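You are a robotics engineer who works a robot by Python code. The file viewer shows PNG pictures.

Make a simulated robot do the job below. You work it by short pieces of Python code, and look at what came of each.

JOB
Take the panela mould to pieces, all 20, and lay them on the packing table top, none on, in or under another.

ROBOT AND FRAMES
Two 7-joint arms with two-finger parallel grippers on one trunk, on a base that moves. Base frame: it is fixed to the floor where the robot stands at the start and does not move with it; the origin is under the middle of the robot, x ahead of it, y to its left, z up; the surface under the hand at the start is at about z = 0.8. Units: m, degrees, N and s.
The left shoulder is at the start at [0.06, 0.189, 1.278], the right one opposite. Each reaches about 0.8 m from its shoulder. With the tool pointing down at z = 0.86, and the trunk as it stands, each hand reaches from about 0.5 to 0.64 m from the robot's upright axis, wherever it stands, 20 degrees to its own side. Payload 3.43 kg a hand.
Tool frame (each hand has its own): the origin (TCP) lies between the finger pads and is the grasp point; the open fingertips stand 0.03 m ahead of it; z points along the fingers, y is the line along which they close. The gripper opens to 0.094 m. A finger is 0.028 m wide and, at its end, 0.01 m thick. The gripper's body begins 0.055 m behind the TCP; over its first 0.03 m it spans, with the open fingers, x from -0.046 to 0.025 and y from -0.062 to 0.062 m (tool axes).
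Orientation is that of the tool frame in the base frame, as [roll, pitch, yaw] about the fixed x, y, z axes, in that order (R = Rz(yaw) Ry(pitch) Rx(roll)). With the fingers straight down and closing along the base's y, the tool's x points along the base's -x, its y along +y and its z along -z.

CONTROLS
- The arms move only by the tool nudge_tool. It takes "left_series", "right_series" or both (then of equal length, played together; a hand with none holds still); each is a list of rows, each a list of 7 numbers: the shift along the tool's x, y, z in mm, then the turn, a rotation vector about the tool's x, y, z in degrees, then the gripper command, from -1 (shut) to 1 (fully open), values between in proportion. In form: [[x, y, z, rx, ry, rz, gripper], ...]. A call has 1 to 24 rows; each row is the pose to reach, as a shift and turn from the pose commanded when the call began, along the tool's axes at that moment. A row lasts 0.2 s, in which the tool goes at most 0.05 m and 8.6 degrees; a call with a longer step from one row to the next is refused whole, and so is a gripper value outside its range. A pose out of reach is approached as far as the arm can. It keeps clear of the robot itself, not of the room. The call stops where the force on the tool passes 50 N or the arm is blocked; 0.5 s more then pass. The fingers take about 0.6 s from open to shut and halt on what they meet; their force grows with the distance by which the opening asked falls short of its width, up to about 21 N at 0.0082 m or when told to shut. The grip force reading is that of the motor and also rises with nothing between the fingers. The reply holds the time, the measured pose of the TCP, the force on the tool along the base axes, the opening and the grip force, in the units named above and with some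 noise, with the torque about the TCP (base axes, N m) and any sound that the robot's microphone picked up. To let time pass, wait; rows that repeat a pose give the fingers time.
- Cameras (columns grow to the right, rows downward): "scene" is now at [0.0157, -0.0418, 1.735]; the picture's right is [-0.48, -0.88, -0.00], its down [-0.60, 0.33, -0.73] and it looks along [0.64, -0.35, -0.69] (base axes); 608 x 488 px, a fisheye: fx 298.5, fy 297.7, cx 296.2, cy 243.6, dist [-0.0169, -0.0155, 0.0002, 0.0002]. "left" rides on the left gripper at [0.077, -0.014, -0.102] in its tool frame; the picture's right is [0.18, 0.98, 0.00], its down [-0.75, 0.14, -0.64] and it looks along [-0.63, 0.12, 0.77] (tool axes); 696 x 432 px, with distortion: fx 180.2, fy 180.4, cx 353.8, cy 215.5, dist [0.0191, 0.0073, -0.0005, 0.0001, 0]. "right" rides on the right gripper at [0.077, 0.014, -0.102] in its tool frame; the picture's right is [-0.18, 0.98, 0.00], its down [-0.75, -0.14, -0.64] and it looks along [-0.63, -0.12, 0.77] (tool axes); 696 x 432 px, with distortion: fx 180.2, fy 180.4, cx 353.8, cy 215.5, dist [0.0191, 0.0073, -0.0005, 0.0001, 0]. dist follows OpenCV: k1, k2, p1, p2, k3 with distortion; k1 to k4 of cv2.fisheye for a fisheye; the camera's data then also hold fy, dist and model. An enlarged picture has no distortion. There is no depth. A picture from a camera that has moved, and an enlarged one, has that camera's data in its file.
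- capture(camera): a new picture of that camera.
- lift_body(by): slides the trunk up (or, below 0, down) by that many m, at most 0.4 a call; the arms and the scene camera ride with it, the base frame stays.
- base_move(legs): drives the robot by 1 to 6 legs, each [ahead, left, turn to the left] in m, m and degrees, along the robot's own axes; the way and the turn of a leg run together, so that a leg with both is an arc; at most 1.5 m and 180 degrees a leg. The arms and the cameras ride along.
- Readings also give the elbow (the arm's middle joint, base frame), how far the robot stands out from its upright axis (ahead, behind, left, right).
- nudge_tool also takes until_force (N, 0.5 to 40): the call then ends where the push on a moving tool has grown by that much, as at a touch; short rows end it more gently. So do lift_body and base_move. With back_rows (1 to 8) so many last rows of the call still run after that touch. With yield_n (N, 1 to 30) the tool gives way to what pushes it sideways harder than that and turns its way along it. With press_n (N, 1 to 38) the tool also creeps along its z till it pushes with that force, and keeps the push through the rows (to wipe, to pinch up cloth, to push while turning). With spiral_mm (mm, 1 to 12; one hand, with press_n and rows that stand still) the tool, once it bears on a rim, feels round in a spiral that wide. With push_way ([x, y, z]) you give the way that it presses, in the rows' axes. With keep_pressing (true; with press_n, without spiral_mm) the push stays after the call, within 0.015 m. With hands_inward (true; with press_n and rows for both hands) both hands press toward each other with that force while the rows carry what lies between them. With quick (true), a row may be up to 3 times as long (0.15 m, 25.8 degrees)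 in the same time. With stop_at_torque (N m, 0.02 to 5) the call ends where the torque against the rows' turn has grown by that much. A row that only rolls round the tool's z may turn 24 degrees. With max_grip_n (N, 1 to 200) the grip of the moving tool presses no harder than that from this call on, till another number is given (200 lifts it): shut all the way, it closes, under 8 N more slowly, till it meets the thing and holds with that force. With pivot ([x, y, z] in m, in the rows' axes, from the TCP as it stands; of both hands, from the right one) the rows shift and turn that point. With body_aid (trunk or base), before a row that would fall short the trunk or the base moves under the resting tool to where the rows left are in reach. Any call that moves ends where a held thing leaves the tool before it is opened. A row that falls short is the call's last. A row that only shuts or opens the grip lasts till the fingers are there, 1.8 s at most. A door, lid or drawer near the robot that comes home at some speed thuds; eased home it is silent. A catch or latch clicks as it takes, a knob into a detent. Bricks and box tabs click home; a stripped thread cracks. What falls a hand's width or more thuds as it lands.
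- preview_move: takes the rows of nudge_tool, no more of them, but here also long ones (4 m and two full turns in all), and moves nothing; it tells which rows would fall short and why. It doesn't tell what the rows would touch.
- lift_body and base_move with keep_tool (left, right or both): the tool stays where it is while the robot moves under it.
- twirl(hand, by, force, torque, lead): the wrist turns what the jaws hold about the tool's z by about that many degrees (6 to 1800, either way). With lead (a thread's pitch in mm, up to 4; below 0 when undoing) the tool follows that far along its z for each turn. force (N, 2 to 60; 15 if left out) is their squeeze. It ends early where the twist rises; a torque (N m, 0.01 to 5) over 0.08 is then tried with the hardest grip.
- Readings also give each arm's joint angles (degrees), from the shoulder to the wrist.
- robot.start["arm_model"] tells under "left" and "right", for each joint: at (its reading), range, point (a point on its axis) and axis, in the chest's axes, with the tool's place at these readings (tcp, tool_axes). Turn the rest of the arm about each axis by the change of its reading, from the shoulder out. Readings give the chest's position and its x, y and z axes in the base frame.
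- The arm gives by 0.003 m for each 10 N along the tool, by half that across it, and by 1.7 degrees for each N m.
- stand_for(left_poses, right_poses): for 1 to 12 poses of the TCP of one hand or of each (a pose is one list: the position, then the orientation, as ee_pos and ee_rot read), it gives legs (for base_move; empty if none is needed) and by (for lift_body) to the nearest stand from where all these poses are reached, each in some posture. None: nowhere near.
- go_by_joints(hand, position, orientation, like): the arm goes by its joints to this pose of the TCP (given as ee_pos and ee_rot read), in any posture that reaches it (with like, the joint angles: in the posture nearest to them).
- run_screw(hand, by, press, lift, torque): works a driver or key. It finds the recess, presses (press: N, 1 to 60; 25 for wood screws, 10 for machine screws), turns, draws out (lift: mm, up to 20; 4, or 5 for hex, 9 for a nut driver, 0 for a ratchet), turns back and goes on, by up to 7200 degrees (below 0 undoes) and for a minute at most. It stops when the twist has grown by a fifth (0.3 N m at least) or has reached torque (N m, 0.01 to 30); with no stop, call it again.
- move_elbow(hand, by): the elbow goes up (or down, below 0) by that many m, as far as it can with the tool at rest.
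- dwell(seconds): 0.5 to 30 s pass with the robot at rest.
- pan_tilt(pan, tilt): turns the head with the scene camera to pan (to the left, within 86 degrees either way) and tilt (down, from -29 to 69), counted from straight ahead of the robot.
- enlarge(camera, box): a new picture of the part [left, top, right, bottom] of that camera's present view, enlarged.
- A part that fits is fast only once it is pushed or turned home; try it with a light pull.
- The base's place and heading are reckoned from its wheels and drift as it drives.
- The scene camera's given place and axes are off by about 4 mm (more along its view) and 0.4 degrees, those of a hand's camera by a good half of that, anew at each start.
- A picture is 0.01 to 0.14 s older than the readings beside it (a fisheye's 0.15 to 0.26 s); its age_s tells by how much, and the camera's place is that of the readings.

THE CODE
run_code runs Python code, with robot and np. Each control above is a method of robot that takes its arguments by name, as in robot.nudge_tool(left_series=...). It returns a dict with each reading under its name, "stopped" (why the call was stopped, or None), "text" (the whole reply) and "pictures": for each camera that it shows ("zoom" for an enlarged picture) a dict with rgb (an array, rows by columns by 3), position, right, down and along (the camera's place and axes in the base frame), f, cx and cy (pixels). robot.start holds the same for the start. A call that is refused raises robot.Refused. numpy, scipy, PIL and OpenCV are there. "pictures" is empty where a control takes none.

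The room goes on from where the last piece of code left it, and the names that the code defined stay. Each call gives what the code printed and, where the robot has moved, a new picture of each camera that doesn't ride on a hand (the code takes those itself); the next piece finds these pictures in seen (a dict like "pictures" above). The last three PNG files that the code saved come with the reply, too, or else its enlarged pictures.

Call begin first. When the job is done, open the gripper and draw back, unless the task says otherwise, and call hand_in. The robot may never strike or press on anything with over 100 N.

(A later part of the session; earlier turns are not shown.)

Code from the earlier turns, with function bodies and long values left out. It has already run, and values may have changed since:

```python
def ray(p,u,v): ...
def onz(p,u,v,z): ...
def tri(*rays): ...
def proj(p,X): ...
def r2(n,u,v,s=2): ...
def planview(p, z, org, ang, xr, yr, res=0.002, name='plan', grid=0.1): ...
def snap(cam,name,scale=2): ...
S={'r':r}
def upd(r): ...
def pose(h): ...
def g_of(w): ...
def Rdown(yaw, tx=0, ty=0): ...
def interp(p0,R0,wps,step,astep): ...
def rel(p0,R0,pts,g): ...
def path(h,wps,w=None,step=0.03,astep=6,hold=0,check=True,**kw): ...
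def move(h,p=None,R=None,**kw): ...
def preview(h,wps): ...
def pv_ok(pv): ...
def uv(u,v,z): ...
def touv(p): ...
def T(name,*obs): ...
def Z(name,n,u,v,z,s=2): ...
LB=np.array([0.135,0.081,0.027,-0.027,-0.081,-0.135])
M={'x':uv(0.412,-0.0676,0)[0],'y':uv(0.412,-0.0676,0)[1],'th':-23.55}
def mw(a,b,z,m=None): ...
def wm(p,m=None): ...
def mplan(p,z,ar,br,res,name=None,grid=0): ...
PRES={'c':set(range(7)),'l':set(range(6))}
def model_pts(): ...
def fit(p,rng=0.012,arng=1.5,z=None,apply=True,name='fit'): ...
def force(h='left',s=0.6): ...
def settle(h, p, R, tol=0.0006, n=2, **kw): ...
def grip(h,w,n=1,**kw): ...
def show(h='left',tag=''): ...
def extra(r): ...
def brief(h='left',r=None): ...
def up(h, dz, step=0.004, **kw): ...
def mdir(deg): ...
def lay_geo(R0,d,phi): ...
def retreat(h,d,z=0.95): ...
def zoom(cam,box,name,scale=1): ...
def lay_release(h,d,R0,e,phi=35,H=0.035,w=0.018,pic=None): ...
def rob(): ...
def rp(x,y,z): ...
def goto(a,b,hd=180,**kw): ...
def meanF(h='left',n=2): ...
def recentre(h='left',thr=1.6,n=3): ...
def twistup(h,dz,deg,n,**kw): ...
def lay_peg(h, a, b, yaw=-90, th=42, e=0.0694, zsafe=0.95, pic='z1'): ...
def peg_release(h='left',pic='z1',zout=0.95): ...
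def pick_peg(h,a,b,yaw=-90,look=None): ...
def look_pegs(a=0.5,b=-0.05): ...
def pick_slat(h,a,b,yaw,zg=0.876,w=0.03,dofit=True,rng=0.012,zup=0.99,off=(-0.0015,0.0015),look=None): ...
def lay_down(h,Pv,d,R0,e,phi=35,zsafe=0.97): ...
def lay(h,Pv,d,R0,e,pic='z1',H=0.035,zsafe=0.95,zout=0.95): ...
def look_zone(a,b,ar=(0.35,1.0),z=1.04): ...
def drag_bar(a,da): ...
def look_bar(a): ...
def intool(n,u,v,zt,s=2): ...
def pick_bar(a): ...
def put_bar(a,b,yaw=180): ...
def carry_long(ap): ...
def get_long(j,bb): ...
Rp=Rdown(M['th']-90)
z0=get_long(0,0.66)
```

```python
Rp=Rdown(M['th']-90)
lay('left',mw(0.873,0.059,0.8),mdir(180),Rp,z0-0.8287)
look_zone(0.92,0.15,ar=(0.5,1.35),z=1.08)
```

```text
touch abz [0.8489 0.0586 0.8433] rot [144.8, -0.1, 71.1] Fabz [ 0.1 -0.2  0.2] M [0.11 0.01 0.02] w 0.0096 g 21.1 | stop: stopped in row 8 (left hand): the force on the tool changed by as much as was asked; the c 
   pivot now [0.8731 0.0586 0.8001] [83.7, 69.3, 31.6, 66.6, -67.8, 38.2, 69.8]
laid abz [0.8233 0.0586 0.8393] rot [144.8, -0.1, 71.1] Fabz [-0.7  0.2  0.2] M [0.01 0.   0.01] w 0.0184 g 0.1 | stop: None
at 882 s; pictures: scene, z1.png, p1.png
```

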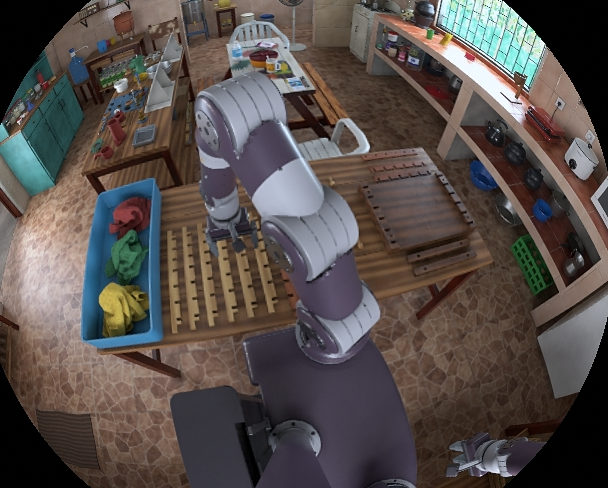

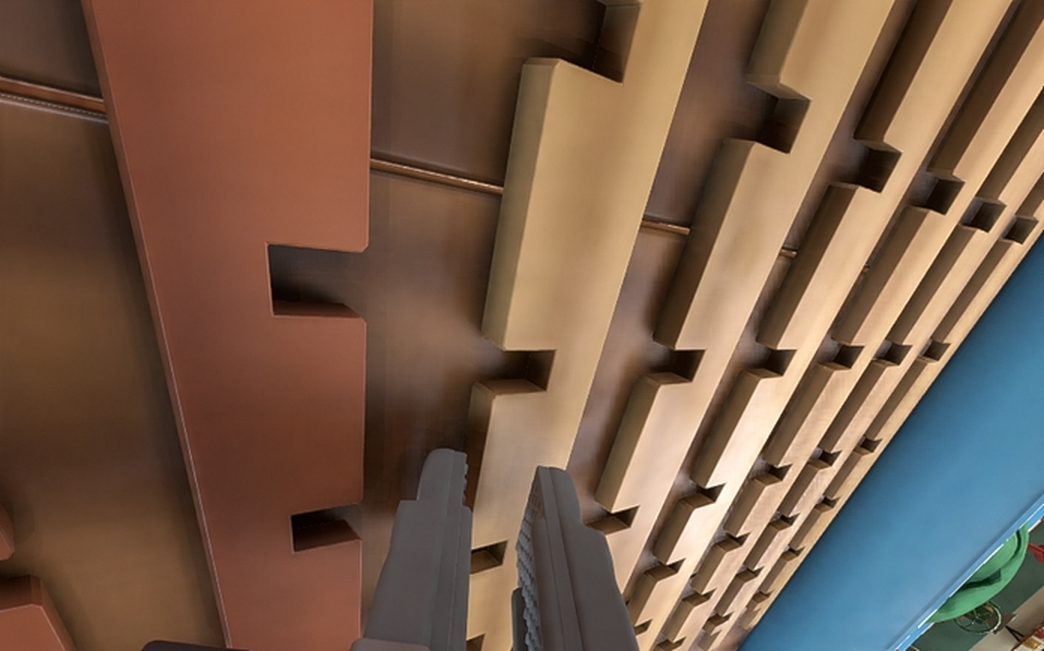

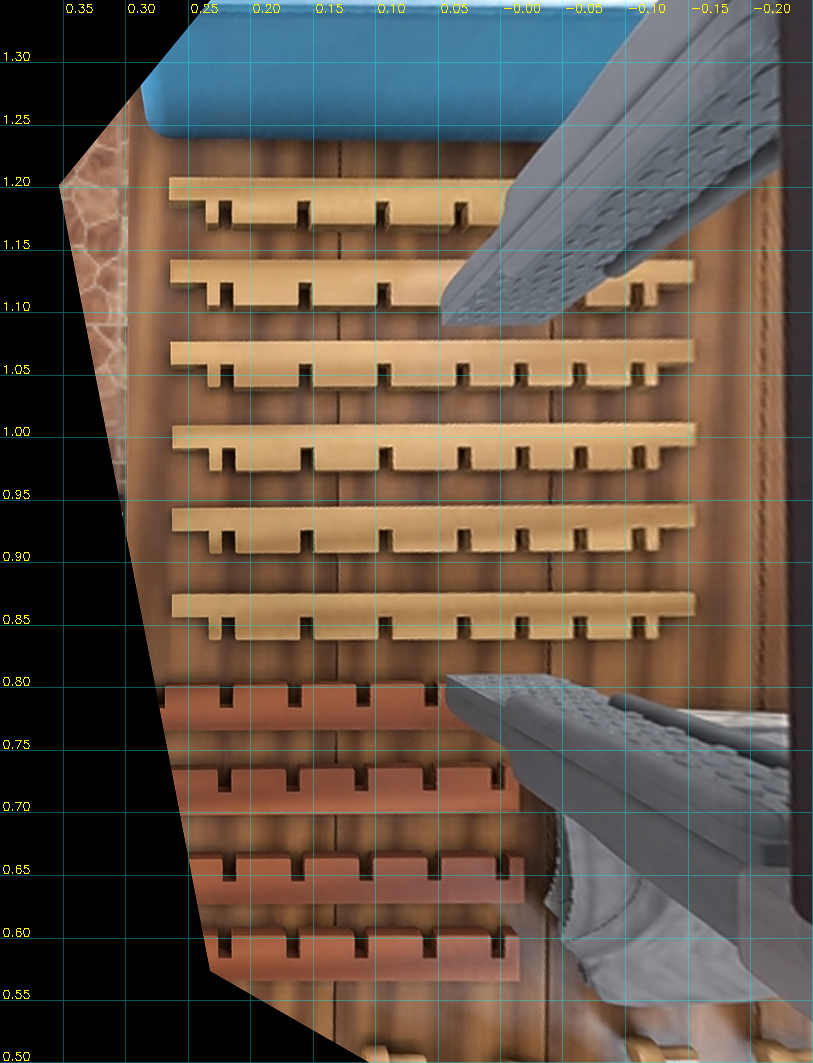

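```python
o,t=rob()
wps=[]
for ang in (100,80,60,40,20,0):
    wps.append((rp(0.06+0.28*np.cos(np.radians(ang)),0.189+0.28*np.sin(np.radians(ang)),1.09),Rdown(t+ang)))
path('left',wps,w=0.094)
grip('right',0.094)
goto(0.52,0.70)
r=upd(robot.pan_tilt(pan=86,tilt=52))
upd(robot.dwell(seconds=3))
p=snap('scene','s1')
Q=proj(p,mw([-0.08,-0.08,1.3,1.3],[-0.42,0.33,-0.42,0.33],0.8)); print(Q)
Q=proj(p,mw([-0.08,-0.08,0.65,0.65],[-0.42,0.33,-0.42,0.33],0.8))
zoom('scene',[int(Q[:,0].min()),int(Q[:,1].min()),int(Q[:,0].max()),int(Q[:,1].max())],'z1',2)
Q=proj(p,mw([0.42,0.42,1.3,1.3],[-0.42,0.33,-0.42,0.33],0.8))
zoom('scene',[int(Q[:,0].min()),int(Q[:,1].min()),int(Q[:,0].max()),int(Q[:,1].max())],'z2',2)
print(S['r']['text'])
```

```text
base at [0.519 0.699] hd 180.5 None 
[[412.5763 186.0638]
 [467.7581 325.5509]
 [138.3731 200.4865]
 [ 96.3768 343.1309]]
time: 895.2
left_ee_pos: [0.7231, 0.1206, 1.0877]
left_ee_rot: [-179.8, -0.2, -18.8]
left_ft_force: [1.0, 0.1, 1.0]
left_mean force: [0.1, -0.07, -0.13]
left_moment: [-0.04, -0.01, -0.01]
left_grip_width: 0.0937
left_grasp_force: 0.0
left_joint angles: [-0.6, 18.2, 15.2, 129.4, 0.5, 17.5, -0.3]
left_elbow: [0.8277, 0.0842, 1.5434]
right_ee_pos: [0.8888, 0.4617, 1.0597]
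right_ee_rot: [-180.0, -0.2, -18.9]
right_ft_force: [-0.4, -0.6, 0.6]
right_mean force: [-0.04, 0.11, -0.01]
right_moment: [0.05, 0.0, 0.0]
right_grip_width: 0.0938
right_grasp_force: 0.1
right_joint angles: [0.2, 11.0, 30.0, 132.1, -0.5, 6.9, 0.5]
right_elbow: [0.9539, 0.4374, 1.5318]
trunk travel left (down, up): [-0.849, 0.141]
robot x, y, heading: [1.1048, 0.1891, 161.5]
stands out: [0.386, 0.248, 0.264, 0.256]
chest position: [1.1017, 0.1889, 1.2759]
chest axes: [[-0.9482, 0.3176, -0.0011], [-0.3176, -0.9482, 0.0], [-0.001, 0.0003, 1.0]]
head pan, tilt: [85.9, 52.1]
at 895 s; pictures: scene, s1.png, z1.png, z2.png
```

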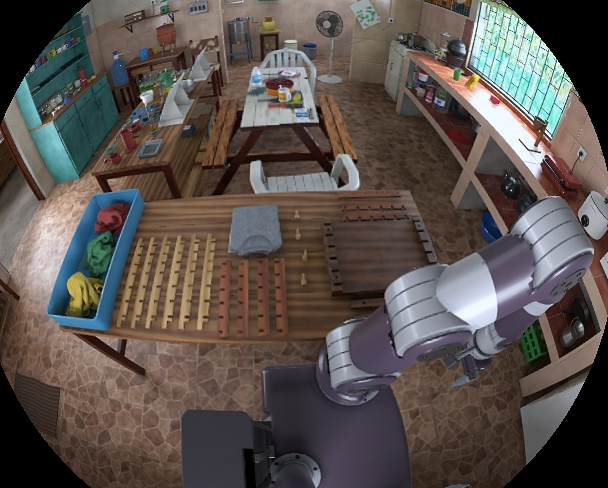

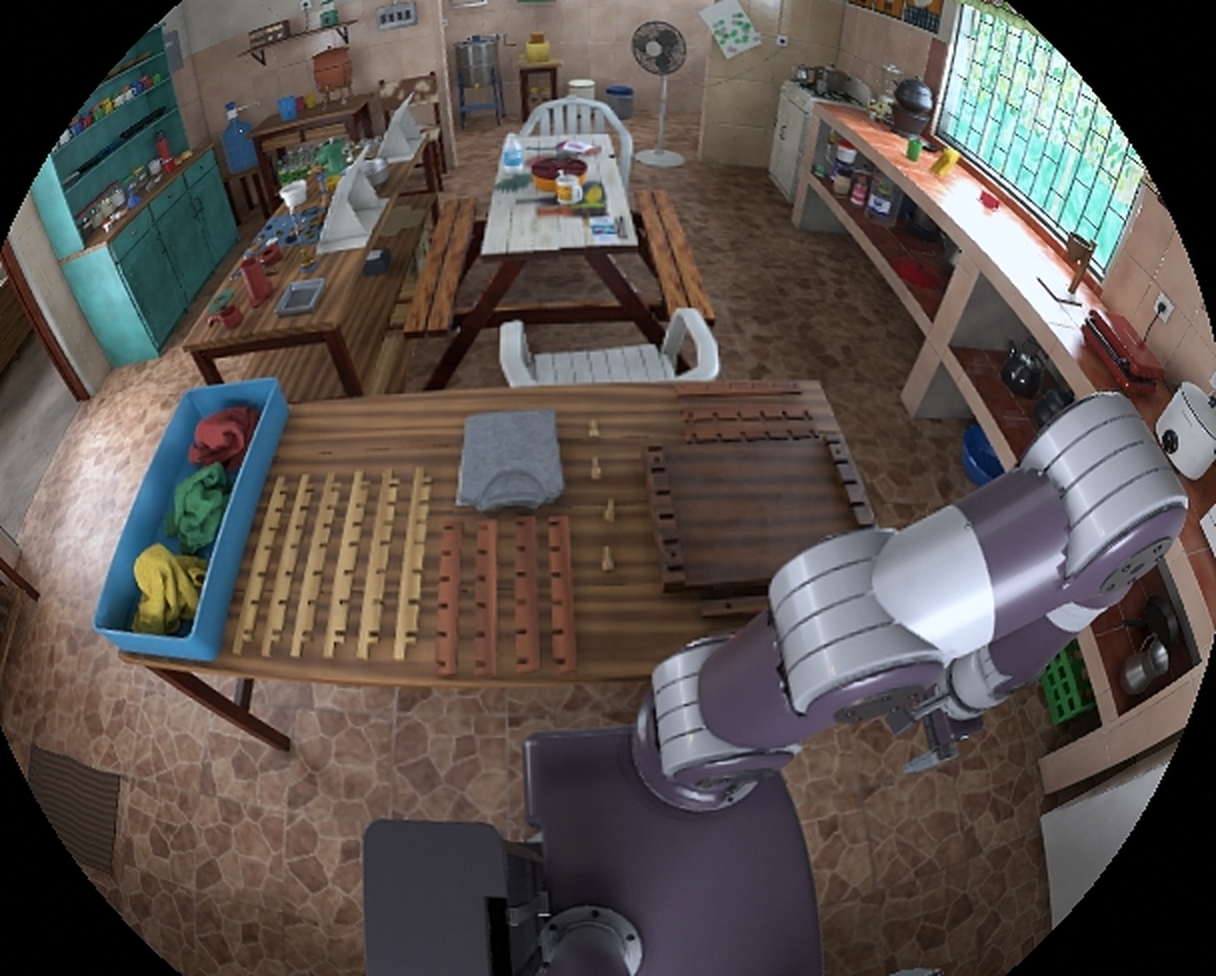

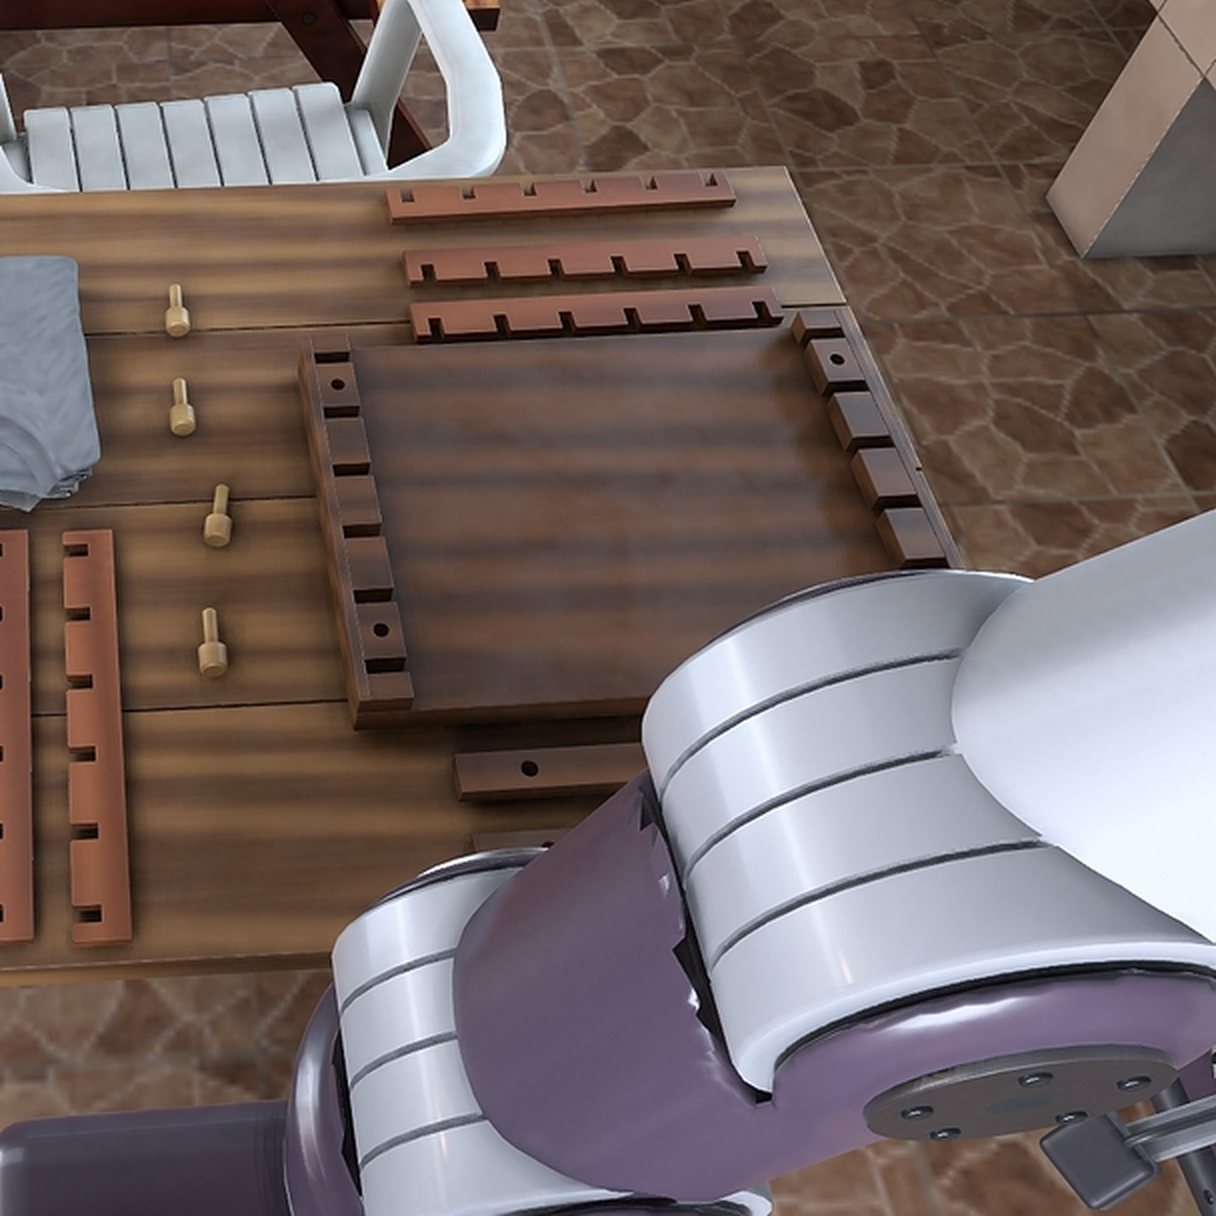

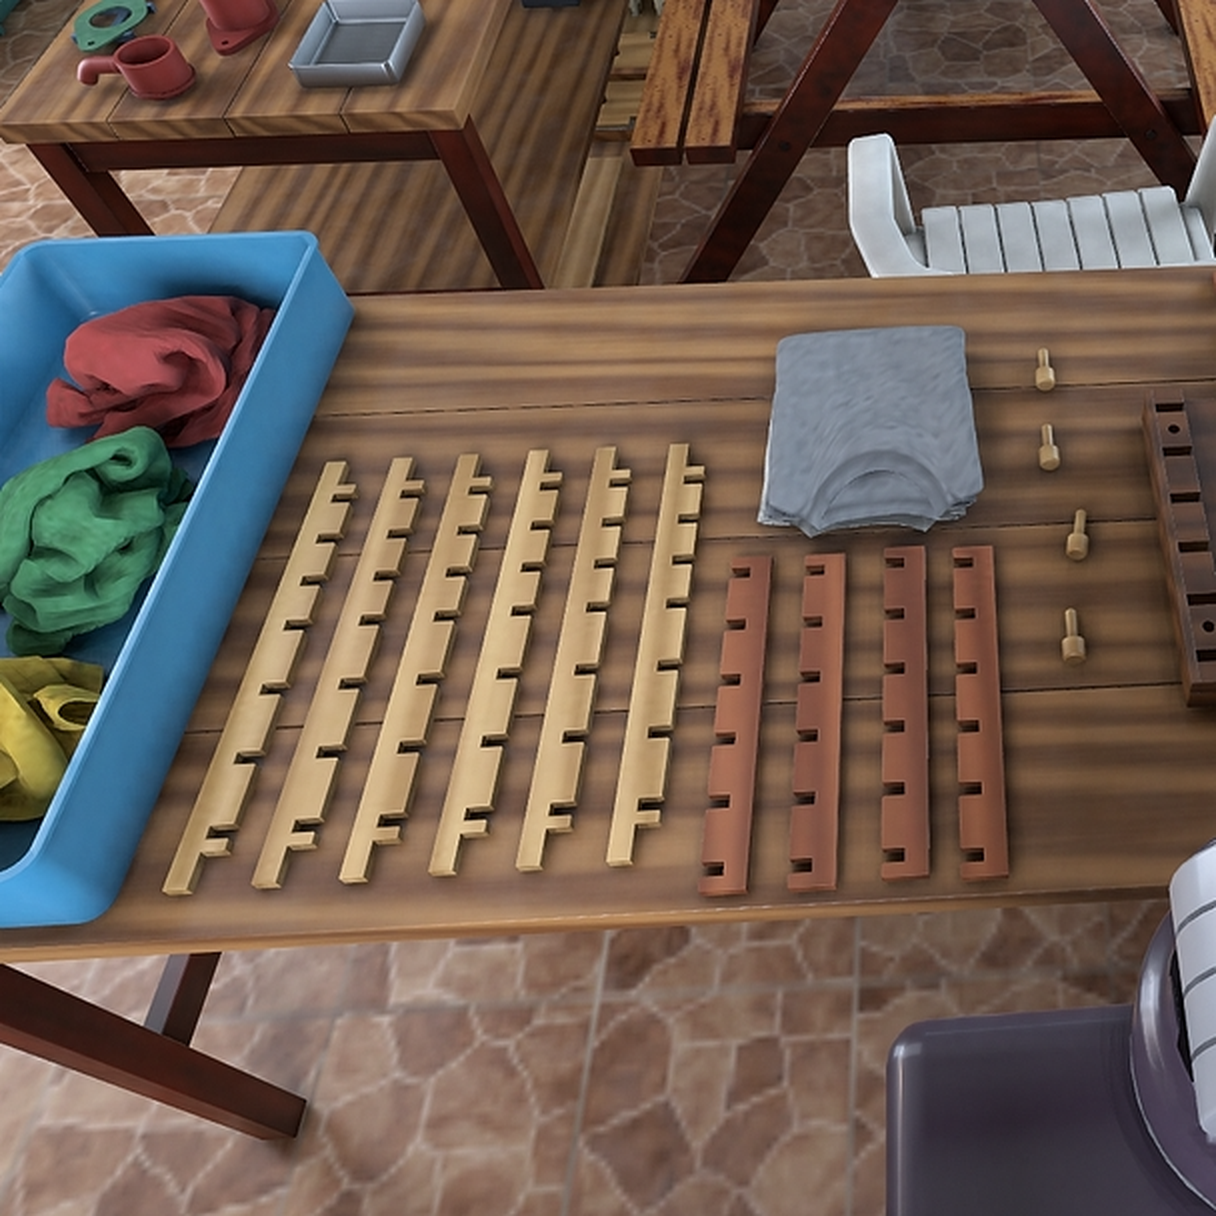

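Request:
hand_in()

```text
Handed in.
```

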